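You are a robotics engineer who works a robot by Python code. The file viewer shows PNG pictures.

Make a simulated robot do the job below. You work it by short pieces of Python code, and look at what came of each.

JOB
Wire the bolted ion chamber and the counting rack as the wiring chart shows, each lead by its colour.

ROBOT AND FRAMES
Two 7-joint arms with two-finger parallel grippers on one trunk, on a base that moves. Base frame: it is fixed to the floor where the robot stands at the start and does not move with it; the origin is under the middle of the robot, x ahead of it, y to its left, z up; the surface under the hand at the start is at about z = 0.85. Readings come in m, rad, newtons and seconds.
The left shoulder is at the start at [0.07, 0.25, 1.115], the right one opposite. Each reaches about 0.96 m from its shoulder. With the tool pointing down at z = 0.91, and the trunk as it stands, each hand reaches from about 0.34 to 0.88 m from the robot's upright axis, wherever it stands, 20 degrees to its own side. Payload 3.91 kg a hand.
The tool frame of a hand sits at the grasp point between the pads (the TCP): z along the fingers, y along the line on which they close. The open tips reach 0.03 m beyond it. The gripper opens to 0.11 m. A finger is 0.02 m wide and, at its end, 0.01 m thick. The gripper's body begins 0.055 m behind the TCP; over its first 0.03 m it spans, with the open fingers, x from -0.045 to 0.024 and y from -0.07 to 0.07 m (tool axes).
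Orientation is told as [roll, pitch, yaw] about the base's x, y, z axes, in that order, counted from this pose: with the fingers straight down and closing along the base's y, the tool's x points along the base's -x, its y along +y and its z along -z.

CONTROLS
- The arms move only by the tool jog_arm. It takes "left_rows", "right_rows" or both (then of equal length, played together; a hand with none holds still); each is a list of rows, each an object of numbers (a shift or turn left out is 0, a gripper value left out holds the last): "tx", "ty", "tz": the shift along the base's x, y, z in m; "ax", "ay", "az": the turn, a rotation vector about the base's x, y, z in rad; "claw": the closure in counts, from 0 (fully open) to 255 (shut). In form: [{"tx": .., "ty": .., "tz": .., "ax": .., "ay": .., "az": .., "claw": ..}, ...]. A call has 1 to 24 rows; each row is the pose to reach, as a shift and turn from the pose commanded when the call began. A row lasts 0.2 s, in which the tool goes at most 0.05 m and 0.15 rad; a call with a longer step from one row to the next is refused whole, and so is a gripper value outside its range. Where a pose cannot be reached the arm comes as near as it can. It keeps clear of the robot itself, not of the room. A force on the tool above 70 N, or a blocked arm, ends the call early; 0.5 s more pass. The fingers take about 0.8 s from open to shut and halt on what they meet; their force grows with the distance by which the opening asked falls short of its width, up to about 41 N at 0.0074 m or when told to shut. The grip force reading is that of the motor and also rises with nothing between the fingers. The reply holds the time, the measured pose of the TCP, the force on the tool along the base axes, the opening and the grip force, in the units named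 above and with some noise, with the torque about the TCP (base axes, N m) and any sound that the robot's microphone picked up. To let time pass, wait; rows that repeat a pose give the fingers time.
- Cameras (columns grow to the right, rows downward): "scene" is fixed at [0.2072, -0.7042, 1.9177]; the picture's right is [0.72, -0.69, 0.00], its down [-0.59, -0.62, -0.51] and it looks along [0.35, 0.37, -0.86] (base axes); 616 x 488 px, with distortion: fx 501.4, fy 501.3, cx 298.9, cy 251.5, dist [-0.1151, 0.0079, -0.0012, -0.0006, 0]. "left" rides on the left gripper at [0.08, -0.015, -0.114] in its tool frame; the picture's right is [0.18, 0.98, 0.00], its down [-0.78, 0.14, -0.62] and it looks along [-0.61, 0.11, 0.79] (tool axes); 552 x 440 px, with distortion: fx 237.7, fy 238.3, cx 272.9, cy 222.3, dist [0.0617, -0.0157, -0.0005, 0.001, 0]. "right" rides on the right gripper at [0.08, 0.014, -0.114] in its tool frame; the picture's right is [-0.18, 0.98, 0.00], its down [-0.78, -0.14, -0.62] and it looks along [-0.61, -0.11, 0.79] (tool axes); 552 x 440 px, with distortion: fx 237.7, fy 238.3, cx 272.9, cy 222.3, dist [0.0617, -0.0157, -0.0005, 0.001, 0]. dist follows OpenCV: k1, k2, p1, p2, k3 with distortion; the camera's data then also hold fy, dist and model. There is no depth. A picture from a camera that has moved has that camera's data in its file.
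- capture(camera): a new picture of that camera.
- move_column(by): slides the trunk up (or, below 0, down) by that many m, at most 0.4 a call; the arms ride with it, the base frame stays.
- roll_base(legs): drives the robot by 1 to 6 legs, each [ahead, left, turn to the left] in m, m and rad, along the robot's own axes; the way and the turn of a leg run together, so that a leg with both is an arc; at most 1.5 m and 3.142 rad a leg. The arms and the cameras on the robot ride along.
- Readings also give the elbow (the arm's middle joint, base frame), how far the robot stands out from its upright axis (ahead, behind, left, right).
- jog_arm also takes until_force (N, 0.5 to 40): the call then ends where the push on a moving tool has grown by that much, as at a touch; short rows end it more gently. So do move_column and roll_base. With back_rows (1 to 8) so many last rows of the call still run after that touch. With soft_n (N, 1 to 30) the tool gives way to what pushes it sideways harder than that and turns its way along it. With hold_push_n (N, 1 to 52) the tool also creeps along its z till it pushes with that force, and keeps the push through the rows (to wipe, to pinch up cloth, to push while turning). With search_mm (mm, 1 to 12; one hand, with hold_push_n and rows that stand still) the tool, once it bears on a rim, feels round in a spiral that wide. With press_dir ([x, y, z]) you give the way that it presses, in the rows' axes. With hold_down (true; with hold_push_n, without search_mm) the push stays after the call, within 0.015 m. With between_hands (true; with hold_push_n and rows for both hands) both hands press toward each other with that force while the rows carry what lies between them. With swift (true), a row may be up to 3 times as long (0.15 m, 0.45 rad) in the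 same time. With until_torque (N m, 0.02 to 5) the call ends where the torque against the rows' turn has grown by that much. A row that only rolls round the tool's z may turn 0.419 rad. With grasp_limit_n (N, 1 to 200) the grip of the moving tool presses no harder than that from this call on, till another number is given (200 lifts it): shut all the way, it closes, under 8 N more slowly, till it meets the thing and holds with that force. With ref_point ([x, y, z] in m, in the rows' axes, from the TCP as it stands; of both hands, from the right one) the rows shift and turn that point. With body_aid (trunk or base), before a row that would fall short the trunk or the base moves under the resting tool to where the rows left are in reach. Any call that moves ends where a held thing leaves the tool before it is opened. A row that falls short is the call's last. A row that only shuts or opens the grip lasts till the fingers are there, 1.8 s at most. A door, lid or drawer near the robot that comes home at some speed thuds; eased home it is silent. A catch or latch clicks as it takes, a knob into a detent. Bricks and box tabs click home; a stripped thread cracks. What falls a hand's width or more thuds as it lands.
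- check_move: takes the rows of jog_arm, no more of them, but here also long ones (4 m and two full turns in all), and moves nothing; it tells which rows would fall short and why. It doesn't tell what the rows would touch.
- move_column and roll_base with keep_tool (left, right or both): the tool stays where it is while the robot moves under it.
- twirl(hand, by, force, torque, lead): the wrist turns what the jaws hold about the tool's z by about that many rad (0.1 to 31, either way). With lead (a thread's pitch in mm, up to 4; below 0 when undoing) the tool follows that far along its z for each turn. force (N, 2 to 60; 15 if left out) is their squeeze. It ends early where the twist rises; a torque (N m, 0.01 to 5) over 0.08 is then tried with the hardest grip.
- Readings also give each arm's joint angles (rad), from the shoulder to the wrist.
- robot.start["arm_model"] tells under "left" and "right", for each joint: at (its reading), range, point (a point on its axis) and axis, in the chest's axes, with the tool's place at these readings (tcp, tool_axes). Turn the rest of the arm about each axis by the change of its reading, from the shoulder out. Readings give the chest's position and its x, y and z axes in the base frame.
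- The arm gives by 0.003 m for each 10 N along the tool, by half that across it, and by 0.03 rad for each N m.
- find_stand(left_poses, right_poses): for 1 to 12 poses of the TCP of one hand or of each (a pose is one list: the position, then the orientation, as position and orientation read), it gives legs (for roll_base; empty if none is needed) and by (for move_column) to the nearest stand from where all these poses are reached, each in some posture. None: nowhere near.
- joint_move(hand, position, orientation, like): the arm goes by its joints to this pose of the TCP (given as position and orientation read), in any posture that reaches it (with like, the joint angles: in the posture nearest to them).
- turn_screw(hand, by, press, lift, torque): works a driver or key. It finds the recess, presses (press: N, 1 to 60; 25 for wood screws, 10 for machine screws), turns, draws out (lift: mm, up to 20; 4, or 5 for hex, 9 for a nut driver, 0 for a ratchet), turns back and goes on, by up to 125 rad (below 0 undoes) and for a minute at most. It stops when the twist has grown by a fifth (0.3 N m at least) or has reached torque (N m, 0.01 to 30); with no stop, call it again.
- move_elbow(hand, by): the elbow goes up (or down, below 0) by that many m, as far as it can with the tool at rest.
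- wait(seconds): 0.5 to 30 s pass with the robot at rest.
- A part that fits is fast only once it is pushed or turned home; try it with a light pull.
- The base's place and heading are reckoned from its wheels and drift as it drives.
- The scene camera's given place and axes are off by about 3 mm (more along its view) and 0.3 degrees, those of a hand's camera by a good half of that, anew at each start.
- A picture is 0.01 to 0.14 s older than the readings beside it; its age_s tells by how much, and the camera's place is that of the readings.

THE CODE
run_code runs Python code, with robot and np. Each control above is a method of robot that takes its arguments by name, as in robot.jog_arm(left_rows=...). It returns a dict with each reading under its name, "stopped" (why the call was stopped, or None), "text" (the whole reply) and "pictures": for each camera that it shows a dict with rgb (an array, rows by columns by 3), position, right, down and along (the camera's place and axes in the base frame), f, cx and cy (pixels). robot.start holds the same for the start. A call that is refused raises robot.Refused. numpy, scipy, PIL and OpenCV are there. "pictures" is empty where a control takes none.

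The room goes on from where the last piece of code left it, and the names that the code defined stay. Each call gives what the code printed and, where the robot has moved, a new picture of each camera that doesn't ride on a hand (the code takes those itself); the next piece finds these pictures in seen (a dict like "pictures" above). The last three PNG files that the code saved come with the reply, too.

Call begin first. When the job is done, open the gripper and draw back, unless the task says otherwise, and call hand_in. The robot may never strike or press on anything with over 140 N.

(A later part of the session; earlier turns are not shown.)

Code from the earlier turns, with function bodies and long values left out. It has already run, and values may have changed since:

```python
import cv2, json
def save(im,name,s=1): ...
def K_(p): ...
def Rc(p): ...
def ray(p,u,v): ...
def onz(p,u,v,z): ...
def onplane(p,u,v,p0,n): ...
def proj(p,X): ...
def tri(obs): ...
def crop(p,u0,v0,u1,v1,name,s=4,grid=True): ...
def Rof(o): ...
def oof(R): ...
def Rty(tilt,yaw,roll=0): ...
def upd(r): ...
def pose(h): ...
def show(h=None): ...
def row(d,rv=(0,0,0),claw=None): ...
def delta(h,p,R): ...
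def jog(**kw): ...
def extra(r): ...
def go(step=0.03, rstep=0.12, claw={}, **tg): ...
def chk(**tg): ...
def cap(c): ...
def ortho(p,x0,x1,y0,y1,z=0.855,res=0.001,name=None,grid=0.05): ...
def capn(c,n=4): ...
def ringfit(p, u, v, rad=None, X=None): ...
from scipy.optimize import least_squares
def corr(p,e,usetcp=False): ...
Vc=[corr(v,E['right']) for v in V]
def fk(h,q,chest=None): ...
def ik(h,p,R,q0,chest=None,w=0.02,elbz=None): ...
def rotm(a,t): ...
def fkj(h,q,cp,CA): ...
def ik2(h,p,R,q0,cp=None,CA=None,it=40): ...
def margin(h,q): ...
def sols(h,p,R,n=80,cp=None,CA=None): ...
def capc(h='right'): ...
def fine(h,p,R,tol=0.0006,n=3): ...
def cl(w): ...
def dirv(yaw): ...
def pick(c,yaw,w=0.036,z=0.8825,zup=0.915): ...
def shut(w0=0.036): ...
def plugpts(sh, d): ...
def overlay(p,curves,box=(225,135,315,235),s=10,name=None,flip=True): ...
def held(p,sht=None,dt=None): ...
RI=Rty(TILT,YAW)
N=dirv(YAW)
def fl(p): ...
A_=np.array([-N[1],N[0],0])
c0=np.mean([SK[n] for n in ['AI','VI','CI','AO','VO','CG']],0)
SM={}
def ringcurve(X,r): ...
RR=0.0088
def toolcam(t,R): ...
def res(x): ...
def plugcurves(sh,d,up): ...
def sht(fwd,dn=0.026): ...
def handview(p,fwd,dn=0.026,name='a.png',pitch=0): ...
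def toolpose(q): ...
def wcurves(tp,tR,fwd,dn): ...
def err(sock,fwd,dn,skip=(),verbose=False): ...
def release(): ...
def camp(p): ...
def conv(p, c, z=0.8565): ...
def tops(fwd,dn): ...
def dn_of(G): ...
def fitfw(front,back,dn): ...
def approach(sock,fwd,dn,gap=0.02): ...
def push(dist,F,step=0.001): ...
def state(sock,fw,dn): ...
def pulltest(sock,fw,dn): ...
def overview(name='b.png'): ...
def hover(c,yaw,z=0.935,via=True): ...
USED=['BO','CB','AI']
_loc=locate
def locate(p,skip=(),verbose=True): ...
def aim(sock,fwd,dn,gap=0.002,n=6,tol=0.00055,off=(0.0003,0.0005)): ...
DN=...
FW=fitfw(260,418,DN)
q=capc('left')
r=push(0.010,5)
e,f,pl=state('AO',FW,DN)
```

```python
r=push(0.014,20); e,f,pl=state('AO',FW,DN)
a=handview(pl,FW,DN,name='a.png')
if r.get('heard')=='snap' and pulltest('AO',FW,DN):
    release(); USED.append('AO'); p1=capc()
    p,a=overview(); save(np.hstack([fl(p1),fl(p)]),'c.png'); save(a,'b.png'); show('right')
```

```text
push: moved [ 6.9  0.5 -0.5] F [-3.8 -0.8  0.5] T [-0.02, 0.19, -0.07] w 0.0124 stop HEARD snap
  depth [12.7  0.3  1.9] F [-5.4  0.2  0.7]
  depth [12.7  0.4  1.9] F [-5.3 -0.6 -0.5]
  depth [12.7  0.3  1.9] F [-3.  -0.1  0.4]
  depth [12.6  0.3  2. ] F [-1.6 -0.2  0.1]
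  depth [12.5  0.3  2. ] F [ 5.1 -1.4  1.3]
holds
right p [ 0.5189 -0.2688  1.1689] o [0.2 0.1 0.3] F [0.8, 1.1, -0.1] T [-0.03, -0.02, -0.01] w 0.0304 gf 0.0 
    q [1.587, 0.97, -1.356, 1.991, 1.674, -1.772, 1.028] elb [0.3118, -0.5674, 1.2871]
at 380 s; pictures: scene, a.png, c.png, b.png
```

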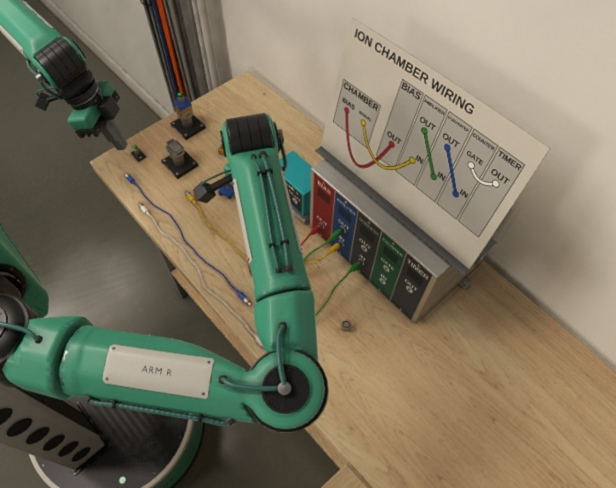

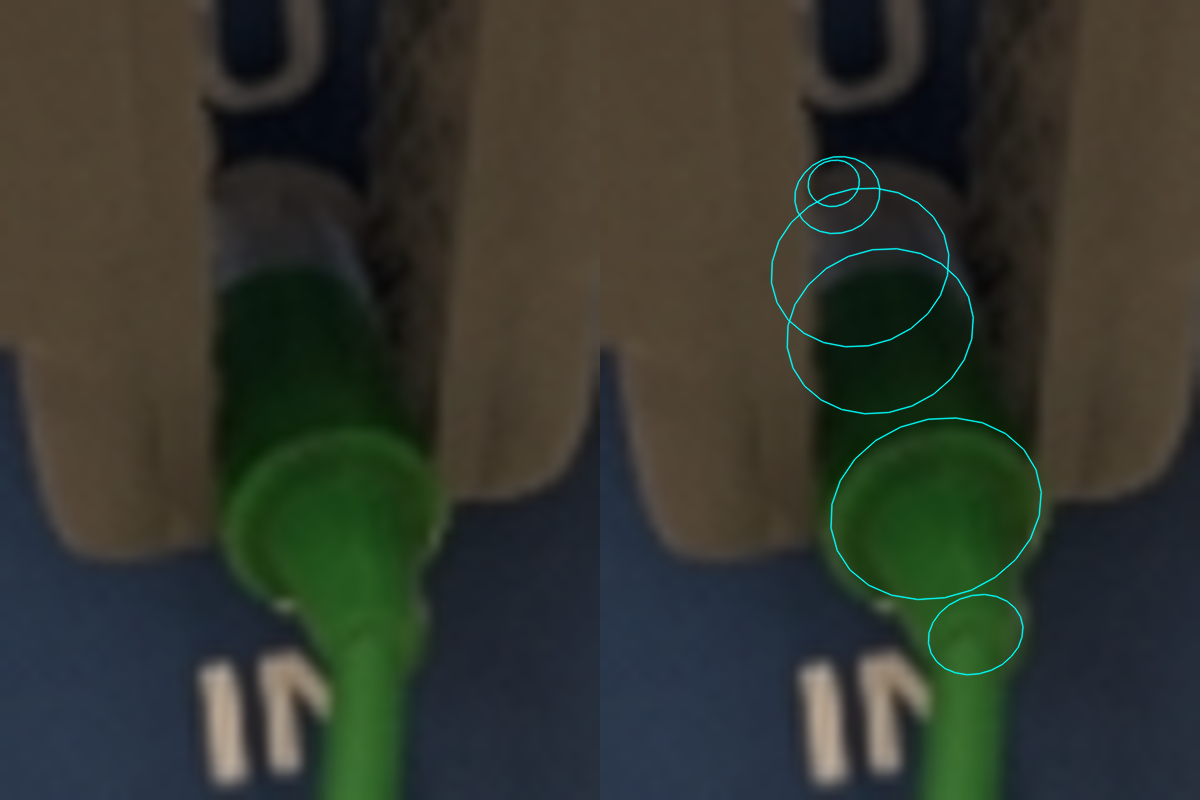

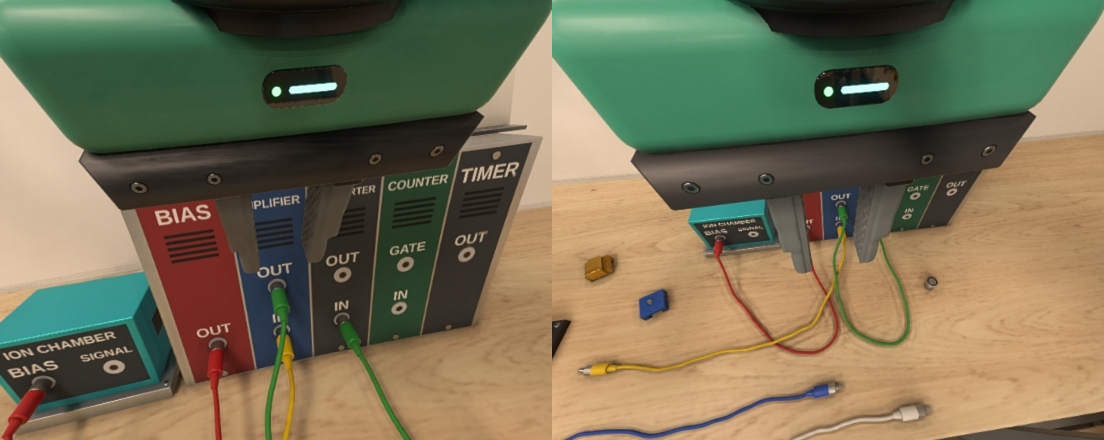

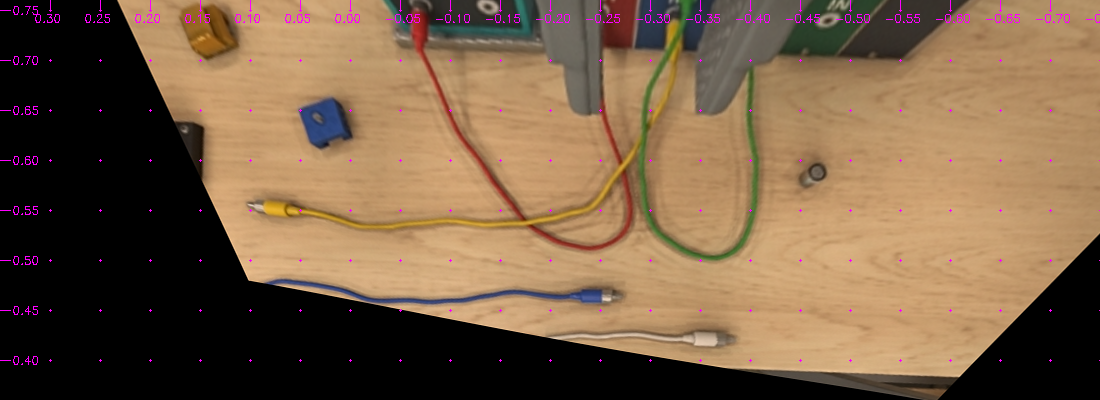

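```python
print(chk(left=([0.42,0.50,1.28],Rty(15,-30))))
go(left=([0.42,0.50,1.28],Rty(15,-30))); show('left')
go(right=([0.53,-0.08,1.10],Rty(20,40)))
p=hover((0.553,0.072),83)
```

```text
left hand would fall short: row 1 (row 1: joint 6, 7 at its end (1 is at the shoulder); short by 0.069 m and 0.07 rad; another posture of the arm reaches the last pose; with body_aid the robot looks for a place from which the rows are in reach)
SHORT left [-0.0012  0.0673  0.0175] [ 0.0039 -0.001   0.0574] .972, -1.381, 1.99, 1.682, -1.761, 1.026]
right_elbow: [0.311, -0.5688, 1.2883]
left joints allow a turn about the tool's z of: [0.0, -5.934]
trunk travel left (down, up): [-0.709, 0.231]
robot x, y, heading: [0.0021, -0.0038, 0.002]
stands out: [0.572, 0.29, 0.718, 0.645]
chest position: [0.0044, -0.0006, 1.2742]
chest axes: [[1.0, 0.0002, -0.0029], [-0.0002, 1.0, -0.0003], [0.0029, 0.0003, 1.0]]
left p [0.4212 0.4327 1.2625] o [ -0.2 -15.1 -33.2] F [-0.4, -0.1, 0.2] T [0.0, -0.01, -0.02] w 0.0 gf 31.7 
    q [0.71, 1.3, -0.026, 2.128, -1.403, 2.007, -3.007] elb [0.1569, 0.6366, 1.2084]
right p [0.5517 0.0625 0.9348] o [  0.1 -27.8  82.9] F [-0.4, -0.2, -0.2] T [0.02, 0.0, 0.01] w 0.0342 gf 0.1 
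    q [1.215, 0.375, -1.559, 1.677, 1.3, -1.007, -0.155] elb [0.4263, -0.378, 1.1398]
at 391 s; pictures: scene, b.png, a.png
```

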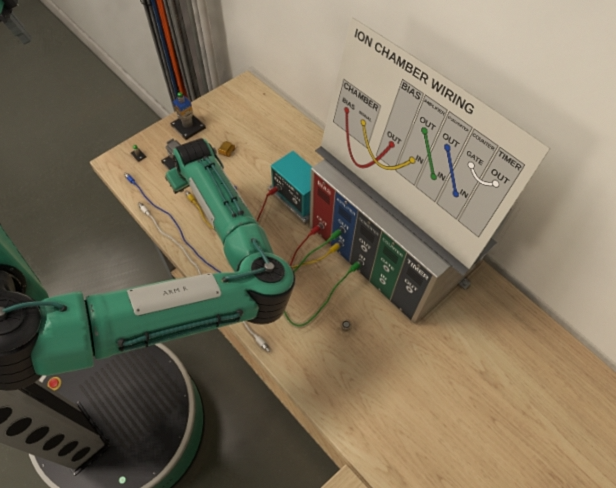

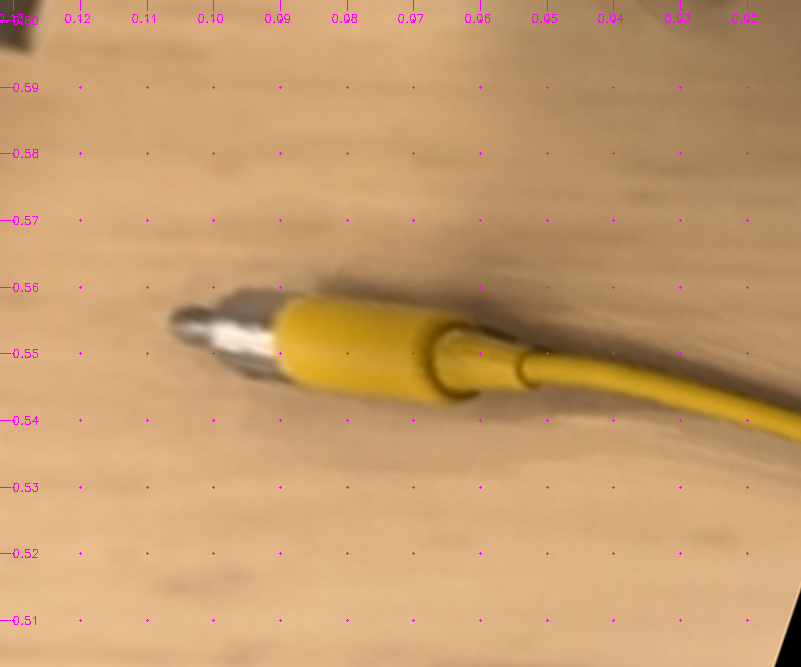

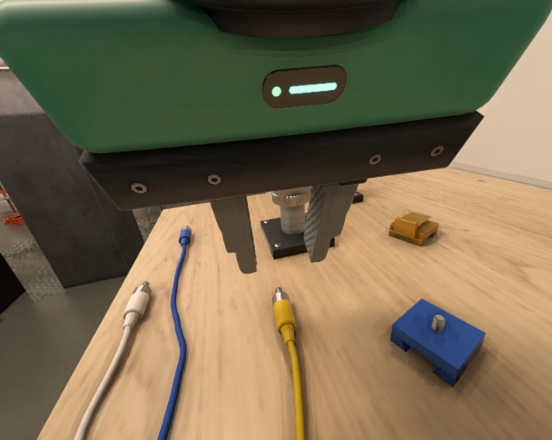

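```python
r=pick((0.5498,0.069),82,w=0.032)
if not r['stopped']:
    shut(0.032); G=capc(); DN=dn_of(G); print(DN); _=handview(G,0.032,DN)
    go(right=([0.549,0.055,0.95],Rty(28,80)),step=0.012)
    go(right=([0.585,-0.04,1.02],Rty(28,40)),step=0.015,rstep=0.07)
    go(right=([0.63,-0.14,0.99],RI),step=0.015,rstep=0.07)
    p=capc(); _=handview(p,0.032,DN,name='b.png'); show('right')
```

```text
right p [0.5481 0.0593 0.881 ] o [  0.2 -28.1  82.2] F [0.3, 0.6, 0.0] T [0.01, 0.02, 0.03] w 0.0321 gf 0.1 
    q [1.134, 0.37, -1.585, 1.627, 1.237, -0.939, -0.18] elb [0.4165, -0.3761, 1.1128]
right p [0.5475 0.0593 0.8805] o [  0.1 -28.   82.3] F [-1.3, 0.0, -0.1] T [-0.04, -0.01, 0.01] w 0.0122 gf 38.0 
    q [1.134, 0.37, -1.585, 1.628, 1.232, -0.942, -0.175] elb [0.4165, -0.3761, 1.1128]
dz cam, tcp -0.0011171961912068706 -0.0020401646028347376
0.023421319602979197
right p [ 0.6306 -0.141   0.9886] o [  0.2 -27.9  -2.2] F [-1.0, -0.8, -0.3] T [0.03, 0.0, -0.02] w 0.0122 gf 38.2 
    q [1.208, 0.644, -1.414, 1.854, 0.813, -1.421, 1.251] elb [0.3827, -0.4725, 1.1593]
at 408 s; pictures: scene, a.png, b.png
```

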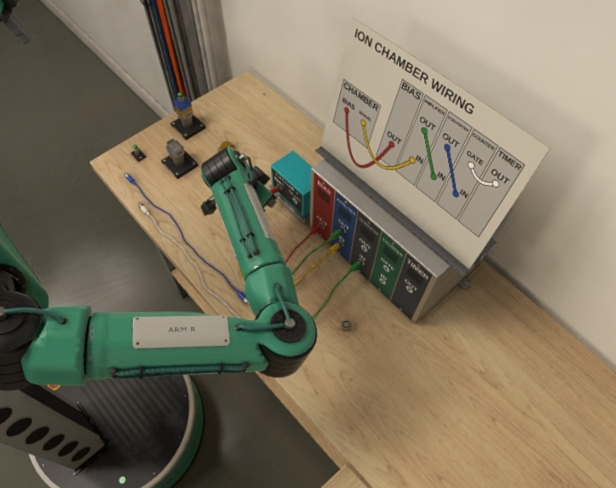

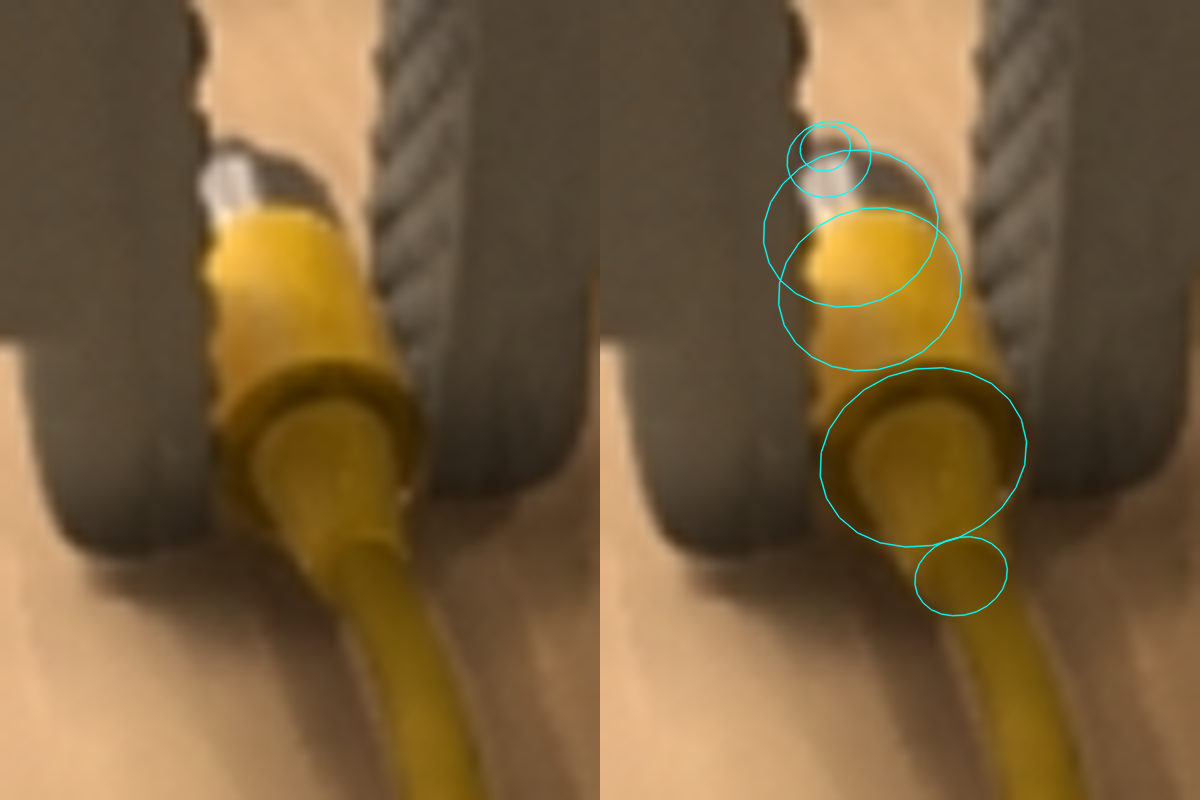

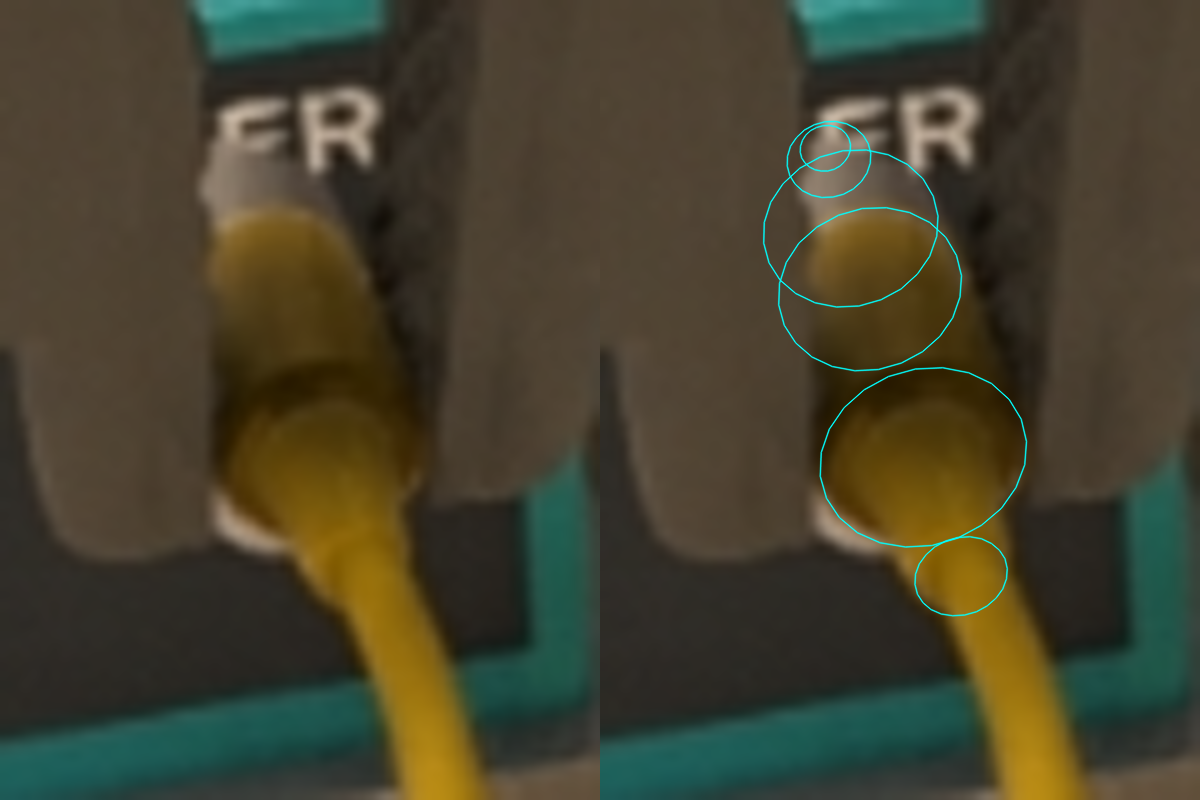

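```python
# screws as extra landmarks
scr={'sB':{0:(93,343),3:(762,743),4:(246,309),2:(85,791),5:(905,309)},'sA':{0:(160,331),3:(818,735),4:(317,297),2:(178,748),5:(990,312)},
'sV':{0:(223,319),3:(871,727),4:(384,286),2:(246,717),1:(768,298)},'sC':{0:(282,309),3:(920,719),4:(445,275),1:(825,299)},'sT':{0:(339,301),3:(970,712),4:(505,266),1:(891,301)}}
Vl=[_loc(v,verbose=False) for v in Vc]
def blob(p,u,v,h=9):
    s=8;M=np.array([[1/s,0,u-h],[0,1/s,v-h]],np.float32)
    g=cv2.warpAffine(p['rgb'].min(2).astype(np.float32),M,(2*h*s+1,2*h*s+1),flags=cv2.INTER_CUBIC|cv2.WARP_INVERSE_MAP)
    c=h*s; hi=np.percentile(g[c-3*s:c+3*s,c-3*s:c+3*s],70); lo=np.percentile(g,20)
    cs,_=cv2.findContours((g>(hi+lo)/2).astype(np.uint8),cv2.RETR_EXTERNAL,cv2.CHAIN_APPROX_NONE)
    cs=[cc for cc in cs if len(cc)>20 and cv2.pointPolygonTest(cc,(float(c),float(c)),True)>-2*s]
    if not cs: return None
    cc=max(cs,key=lambda cc:cv2.pointPolygonTest(cc,(float(c),float(c)),True))
    (x,y),(a,b),an=cv2.fitEllipse(cc); fill=cv2.contourArea(cc)/(np.pi*a*b/4)
    if abs(fill-1)>0.03 or b/s>13 or b/a>2: return None
    return np.array([u-h+x/s,v-h+y/s])
SC={}
for n,d in scr.items():
    o=[]
    for i,(x,y) in d.items():
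        b=blob(Vl[i],551-x%552,439-y%440)
        if b is not None: o.append((Vl[i],*b))
    X,e=tri(o); SC[n]=X; print(n,X,e,(X-c0)@N,(X-c0)@A_)
```

```text
sB [ 0.7138 -0.2485  0.8587] [[-0.1, -0.0], [-0.1, -0.1], [0.1, 0.0], [0.3, 0.1]] -0.0009371386090129501 0.13641218109206085
sA [ 0.7108 -0.3166  0.8588] [[-0.1, 0.0], [-0.1, -0.1], [-0.1, -0.2], [0.1, -0.0], [0.1, 0.4]] -0.001236901612613609 0.0682706690141271
sV [ 0.7082 -0.3845  0.8589] [[-0.0, -0.1], [-0.0, 0.0], [-0.0, -0.0], [0.1, 0.1], [0.0, 0.0]] -0.001303713462375614 0.0002340120882536627
sC [ 0.7056 -0.4525  0.8589] [[0.0, -0.0], [-0.0, -0.0], [-0.0, 0.1]] -0.0012415092943728729 -0.06778457679451241
sT [ 0.7029 -0.5204  0.8588] [[0.1, -0.1], [-0.0, 0.0], [-0.1, 0.1]] -0.0013002897331643453 -0.13577148346958035
at 408 s; pictures: none, as the robot has not moved
```

```python
def locate(p,skip=(),verbose=True):
    skip=tuple(skip)+tuple(USED); obs=[]
    for n,X in SM.items():
        if n in skip or (X-p['position'])@p['along']<0.03: continue
        uv=proj(p,X)[0]
        if not(14<uv[0]<538 and 14<uv[1]<426): continue
        el=cv2.fitEllipse(proj(p,ringcurve(X,RR)).astype(np.float32)); off=np.array(el[0])-uv
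        try: f=ringfit(p,*uv)
        except Exception: f=None
        if f is None or abs(f[4]-1)>0.02 or np.hypot(f[0]-uv[0],f[1]-uv[1])>7 or abs(f[3]/max(el[1])-1)>0.15 or abs(f[2]/min(el[1])-1)>0.15: continue
        obs.append((n,X,np.array(f[:2])-off,0.25))
    for n,X in SC.items():
        if (X-p['position'])@p['along']<0.03: continue
        uv=proj(p,X)[0]
        if not(10<uv[0]<542 and 10<uv[1]<430): continue
        b=blob(p,*uv)
        if b is not None and np.linalg.norm(b-uv)<5: obs.append((n,X,b,0.4))
    def res(e):
        q=corr(p,e); return np.r_[np.ravel([(proj(q,X)[0]-uv)/s for n,X,uv,s in obs]),e[:3]/0.002,e[3:]/0.003]
    s=least_squares(res,np.zeros(6),x_scale=0.001,loss='soft_l1'); q=corr(p,s.x)
    if verbose: print('loc',[o[0] for o in obs],'shift',q['position']-p['position'],'res',(s.fun[:-6]*0.3).round(1))
    return q
DN=0.0255; FW=fitfw(206,360,DN)
approach('CS',FW,DN,gap=0.015)
e,pl=aim('CS',FW,DN,gap=0.001,off=(0.0003,0.0002))
r=push(0.012,5); e,f,pl=state('CS',FW,DN)
a=handview(pl,FW,DN,name='a.png'); save(fl(pl),'b.png')
```

```text
fwd [0.0369] res [ 0.8102 -0.6365]
loc ['VO', 'sB', 'sA', 'sV'] shift [ 0.0013  0.0015 -0.0008] res [ 0.1 -0.   0.1  0.  -0.1 -0.1 -0.2  0.1]
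  err mm (in, left, up) [-16.4   0.6  -0.1] rot [ 0.37  0.07 -0.07]
  err mm (in, left, up) [-0.9  0.9  0.7] rot [ 0.32  0.05 -0.08]
  err mm (in, left, up) [-1.1  0.3 -0.4] rot [ 0.32  0.05 -0.05]
  err mm (in, left, up) [-1.4  1.1 -0.3] rot [ 0.32 -0.   -0.01]
  err mm (in, left, up) [-0.8  0.2  0.7] rot [ 0.39  0.1  -0.03]
  push: moved [11.8  1.9  0.5] F [-3.8  2.  -0.3] T [0.04, 0.1, 0.01] w 0.0122  HEARD None
  depth [9.5 0.5 0.9] F [-3.9  1.  -1.3]
at 418 s; pictures: scene, a.png, b.png
```

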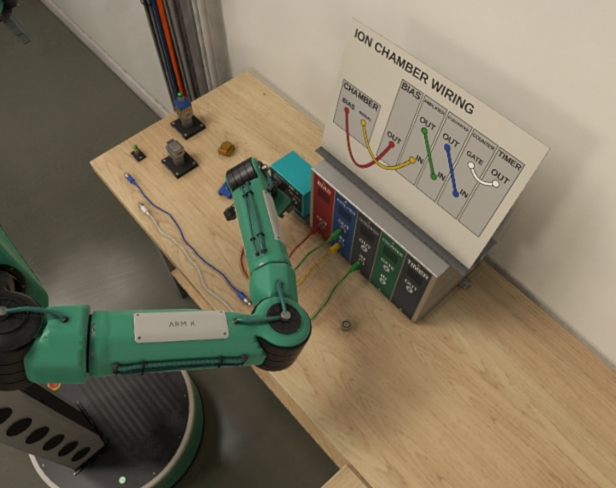

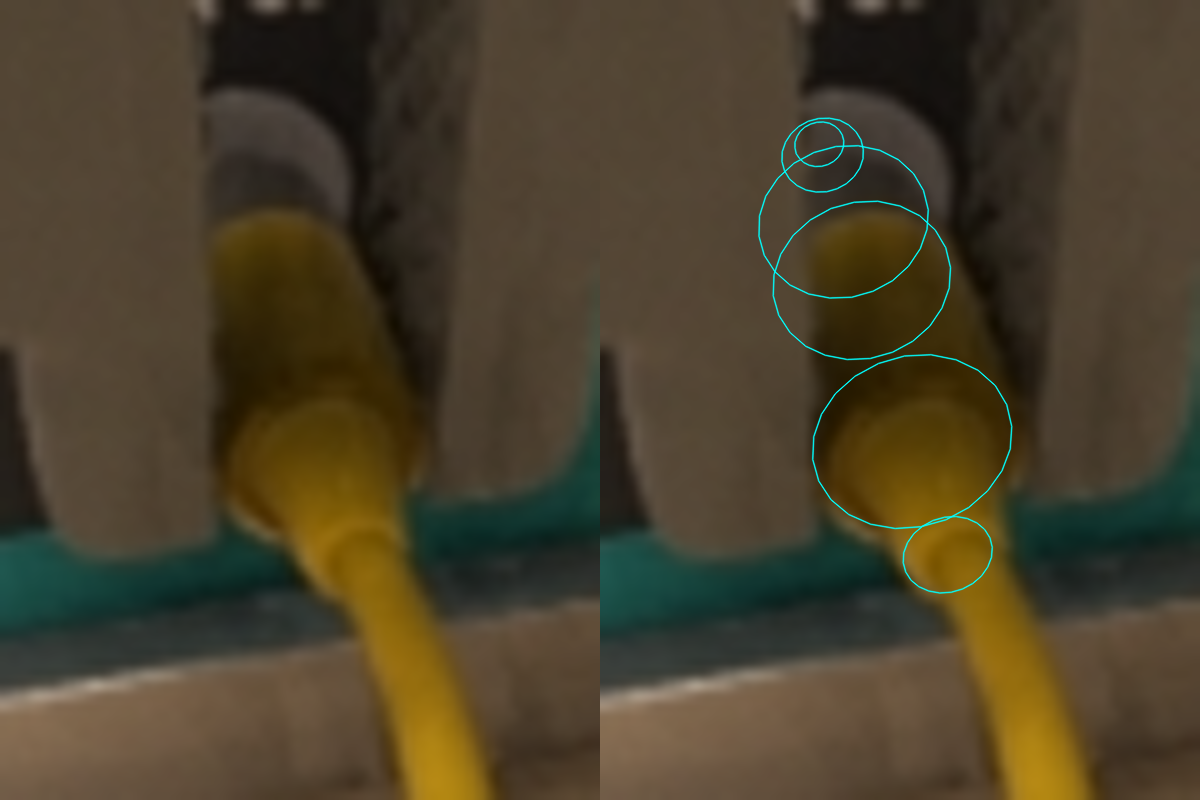

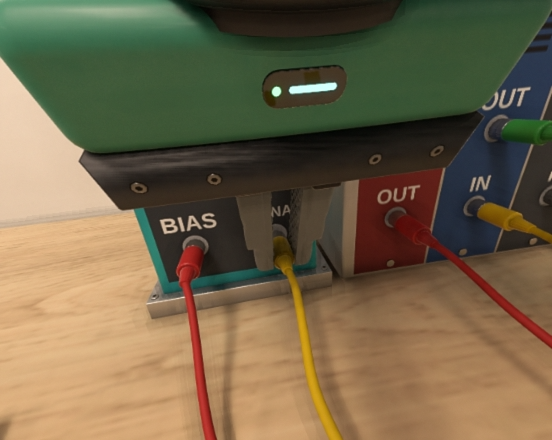

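```python
r=push(0.010,16); e,f,pl=state('CS',FW,DN)
a=handview(pl,FW,DN,name='a.png')
if r.get('heard')=='snap' and pulltest('CS',FW,DN):
    release(); USED.append('CS'); p1=capc()
    p,a=overview(); save(np.hstack([fl(p1),fl(p)]),'c.png'); save(a,'b.png'); show('right')
```

```text
push: moved [ 7.  -0.1 -0.8] F [-11.8  -0.1   0.5] T [0.02, 0.3, 0.0] w 0.0122  HEARD snap
  depth [15.9  0.7  0.8] F [-11.3  -0.6  -0.1]
  depth [15.9  0.7  0.8] F [-11.4   1.    0.4]
  depth [16.   0.7  1. ] F [-7.2 -0.4  1.3]
  depth [16.2  0.5  0.7] F [ 4.   2.5 -2.1]
holds
right p [ 0.5229 -0.2696  1.1706] o [0.2 0.  0.2] F [-0.3, 0.5, 0.4] T [0.02, -0.01, 0.0] w 0.0305 gf 0.0 
    q [1.525, 0.956, -1.265, 1.976, 1.655, -1.822, 1.021] elb [0.3162, -0.5646, 1.2638]
at 433 s; pictures: scene, a.png, c.png, b.png
```

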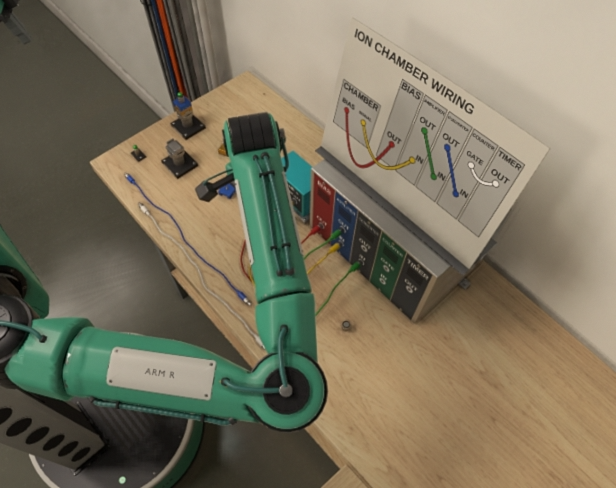

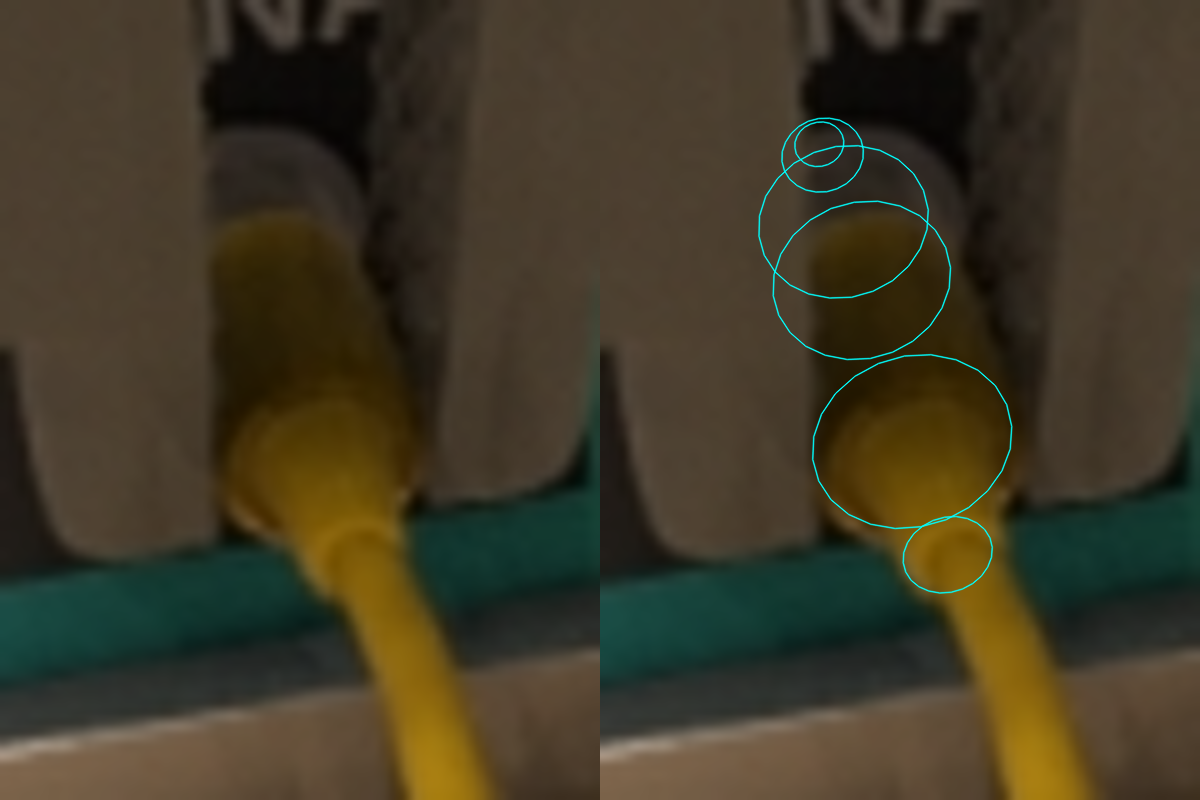

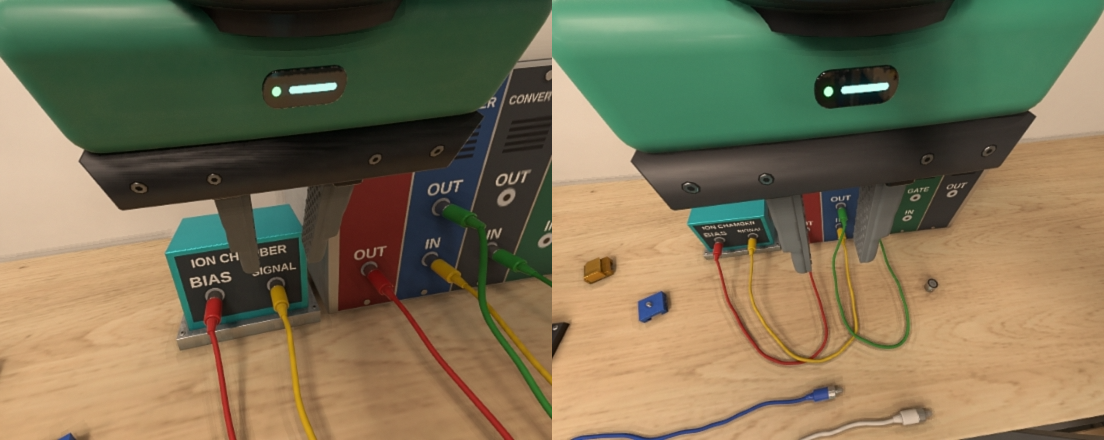

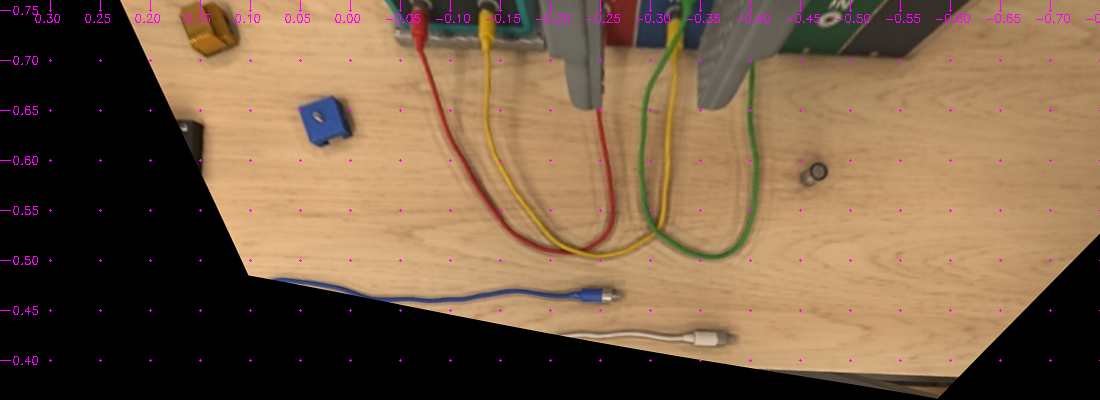

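```python
t=chk(right=([0.463,-0.234,1.02],Rty(28,-88))); print(t)
t=chk(right=([0.463,-0.234,0.883],Rty(28,-88))); print(t)
for y in (-88,-80):
  for z in (0.883,0.935,1.02):
    ss=[s for s in sols('right',[0.463,-0.234,z],Rty(28,y),150) if s[0][5]<0 and s[0][2]<0 and s[0][0]>0]
    print(y,z,*( [ss[0][0].round(2),ss[0][1].round(2),round(ss[0][2],2)] if ss else []))
```

```text
every row is in reach
every row is in reach
-88 0.883 [ 1.14  0.7  -1.68  1.97  0.98 -1.83  2.87] [ 0.36 -0.49  1.14] 0.13
-88 0.935 [ 1.21  0.73 -1.62  2.05  1.07 -1.91  2.88] [ 0.36 -0.5   1.16] 0.1
-88 1.02 [ 1.42  0.75 -1.64  2.12  1.28 -1.96  2.91] [ 0.37 -0.5   1.22] 0.05
-80 0.883 [ 1.21  0.71 -1.78  2.01  0.96 -1.76  2.79] [ 0.37 -0.49  1.16] 0.21
-80 0.935 [ 1.36  0.72 -1.81  2.08  1.08 -1.79  2.82] [ 0.38 -0.5   1.2 ] 0.18
-80 1.02 [ 1.86  0.64 -2.16  2.16  1.41 -1.57  2.89] [ 0.39 -0.47  1.36] 0.11
at 433 s; pictures: scene
```

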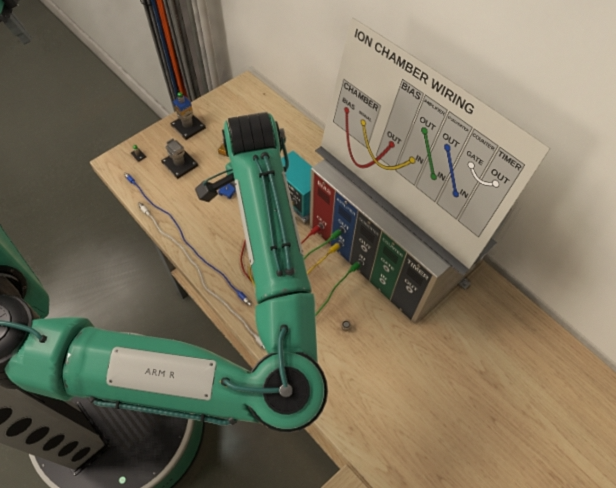

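```python
go(right=([0.47,-0.24,1.0],Rty(26,-70)),claw={'right':cl(0.034)})
p=hover((0.463,-0.243),-88,via=False)
```

```text
right p [ 0.462  -0.2355  0.9359] o [ -0.3 -28.1 -87.6] F [0.7, -0.1, 0.1] T [-0.01, -0.01, 0.02] w 0.0336 gf 0.0 
    q [1.248, 0.721, -1.679, 2.053, 1.089, -1.883, 2.901] elb [0.3695, -0.4964, 1.1721]
at 438 s; pictures: scene, b.png, a.png
```

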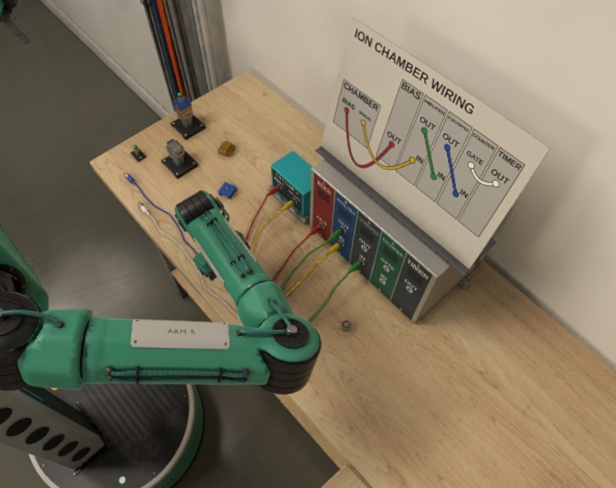

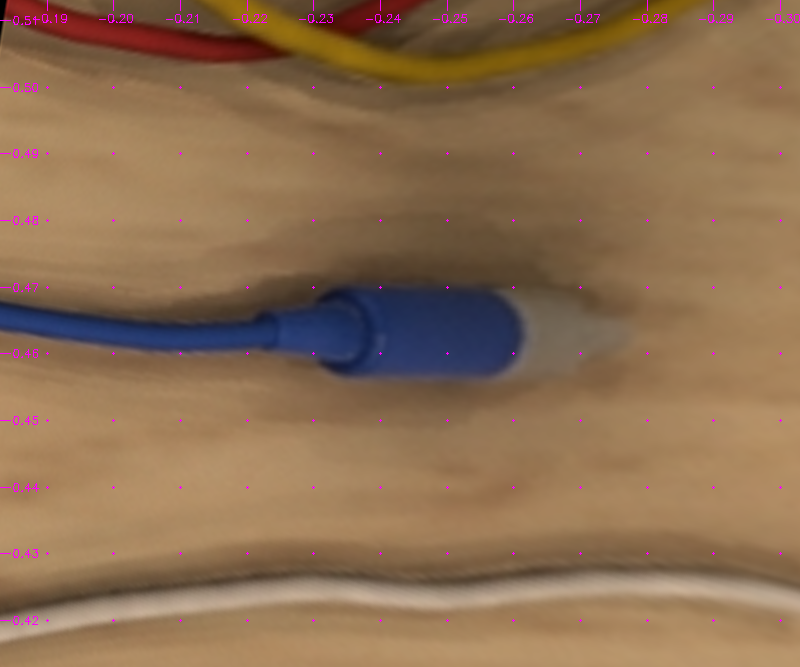

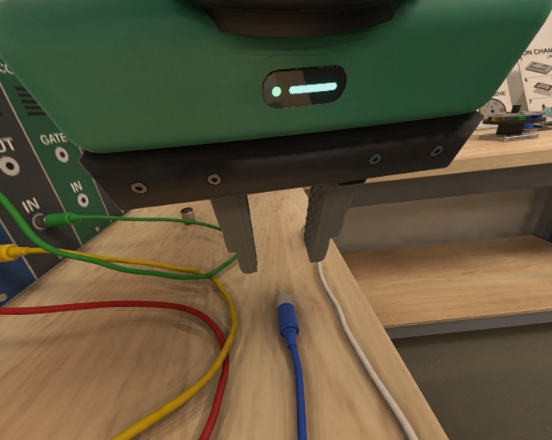

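```python
r=pick((0.463,-0.2415),-89,w=0.030)
if not r['stopped']:
    shut(0.030); G=capc(); print(dn_of(G)); DN=0.026; _=handview(G,0.034,DN)
    go(right=([0.465,-0.24,0.93],Rty(28,-87)),step=0.012)
    go(right=([0.475,-0.46,1.0],Rty(28,-80)),step=0.015)
    go(left=([0.43,0.10,1.17],Rty(15,-50)))
    q1=capc('left')
    go(right=([0.56,-0.44,1.05],Rty(28,-35)),step=0.012,rstep=0.07)
    go(right=([0.63,-0.445,1.0],RI),step=0.012,rstep=0.07)
    q2=capc('left')
    p=capc(); _=handview(p,0.034,DN,name='b.png'); show('right')
    save(np.vstack([fl(q)[170:440] for q in (q1,q2)]),'c.png',2)
```

```text
right p [ 0.4629 -0.2335  0.882 ] o [  0.5 -28.1 -89. ] F [-0.4, 0.4, -0.2] T [-0.01, 0.01, -0.04] w 0.0306 gf 0.2 
    q [1.171, 0.695, -1.724, 1.972, 0.995, -1.806, 2.911] elb [0.3667, -0.4931, 1.1492]
right p [ 0.4632 -0.233   0.8825] o [  0.5 -28.2 -89. ] F [0.5, -0.3, 2.0] T [-0.05, 0.01, 0.01] w 0.0125 gf 37.9 
    q [1.169, 0.693, -1.721, 1.972, 0.995, -1.808, 2.911] elb [0.3647, -0.4902, 1.1467]
dz cam, tcp -7.386348885551897e-05 -0.0006390658698135487
0.024643535320665468
right p [ 0.6309 -0.4434  1.0001] o [ -0.2 -28.3  -2.3] F [0.9, 0.6, -0.5] T [-0.03, -0.03, -0.03] w 0.0125 gf 38.2 
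    q [1.4, 1.22, -1.648, 1.782, 1.114, -0.967, 0.761] elb [0.2275, -0.618, 1.25]
at 463 s; pictures: scene, a.png, b.png, c.png
```

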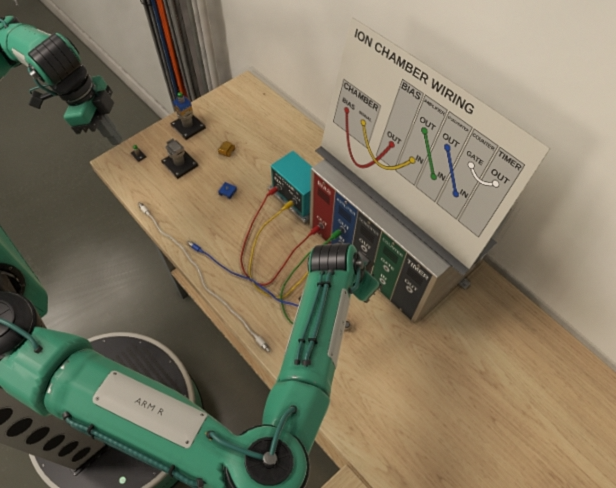

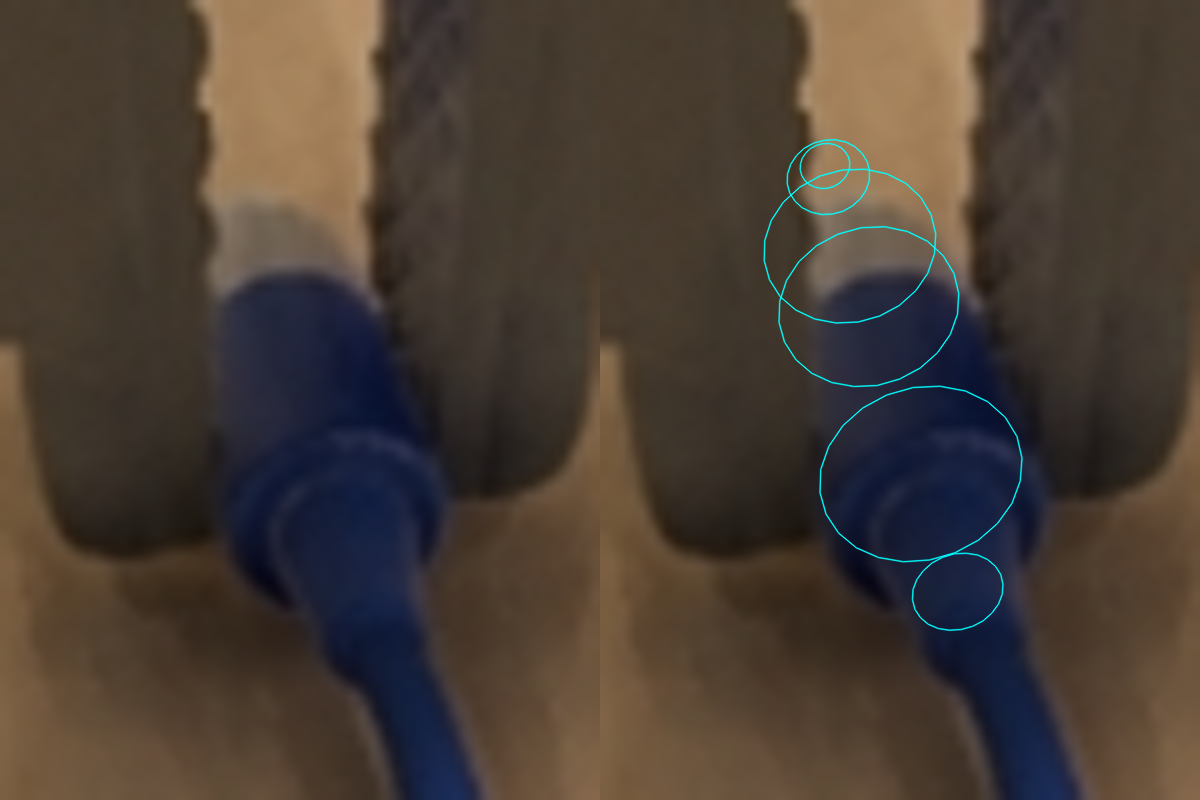

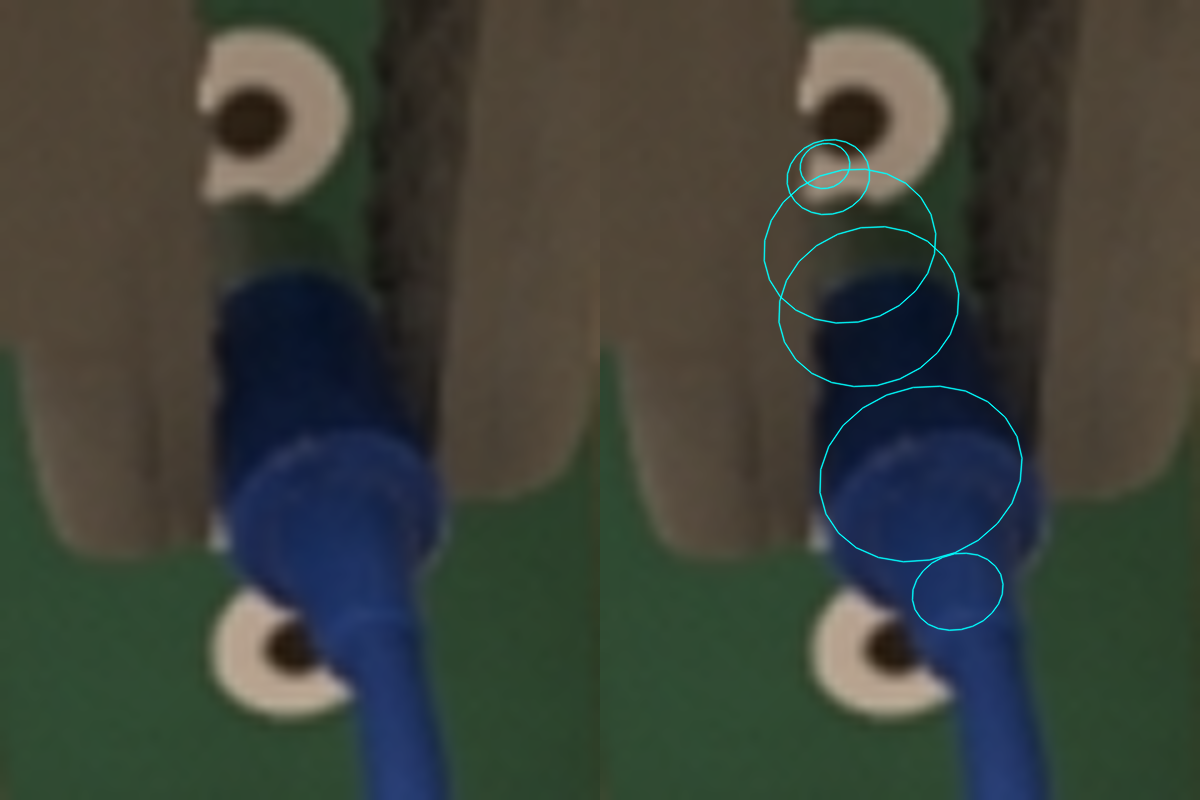

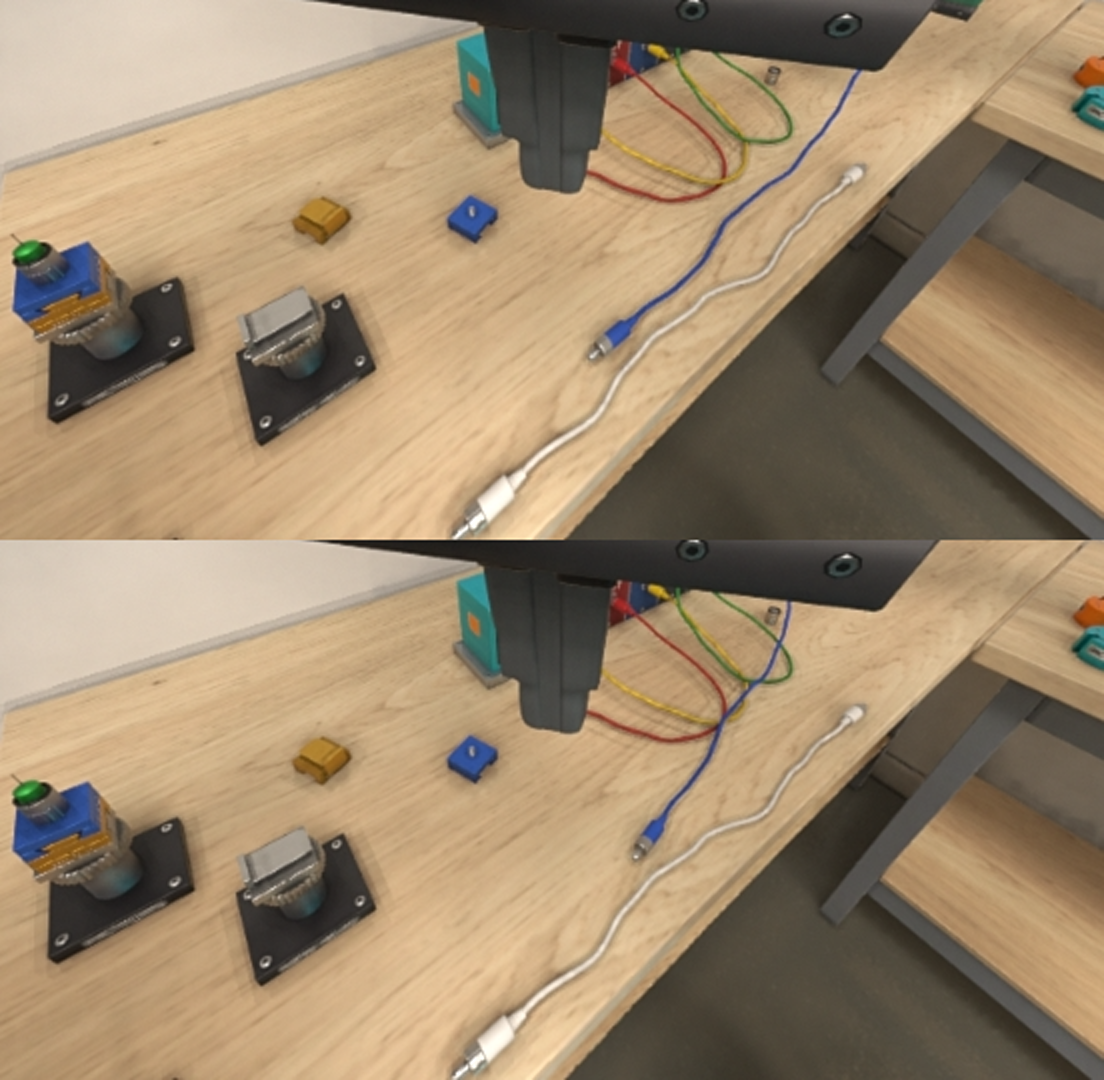

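```python
DN=0.0263; FW=fitfw(270,428,DN)
approach('CI',FW,DN,gap=0.015)
e,pl=aim('CI',FW,DN,gap=0.001,off=(0.0003,0.0002))
r=push(0.011,5); e,f,pl=state('CI',FW,DN)
a=handview(pl,FW,DN,name='a.png'); save(fl(pl),'b.png')
```

```text
fwd [0.0298] res [-5.0522  3.9277]
loc ['sB', 'sA', 'sV', 'sT'] shift [ 0.0012  0.     -0.0005] res [-0.  -0.  -0.  -0.1  0.   0.   0.   0.1]
  err mm (in, left, up) [-14.8  -1.4  -0.9] rot [-0.11 -0.25 -0.29]
  err mm (in, left, up) [-1.8  1.2  0.8] rot [-0.11 -0.21 -0.31]
  err mm (in, left, up) [-1.4  0.6  0.6] rot [-0.05 -0.19 -0.25]
  push: moved [10.3 -0.9 -0.4] F [-4.6  1.4  0.4] T [0.05, 0.02, 0.06] w 0.0125  HEARD None
  depth [8.6 0.5 0. ] F [-3.   0.3  1. ]
at 473 s; pictures: scene, a.png, b.png
```

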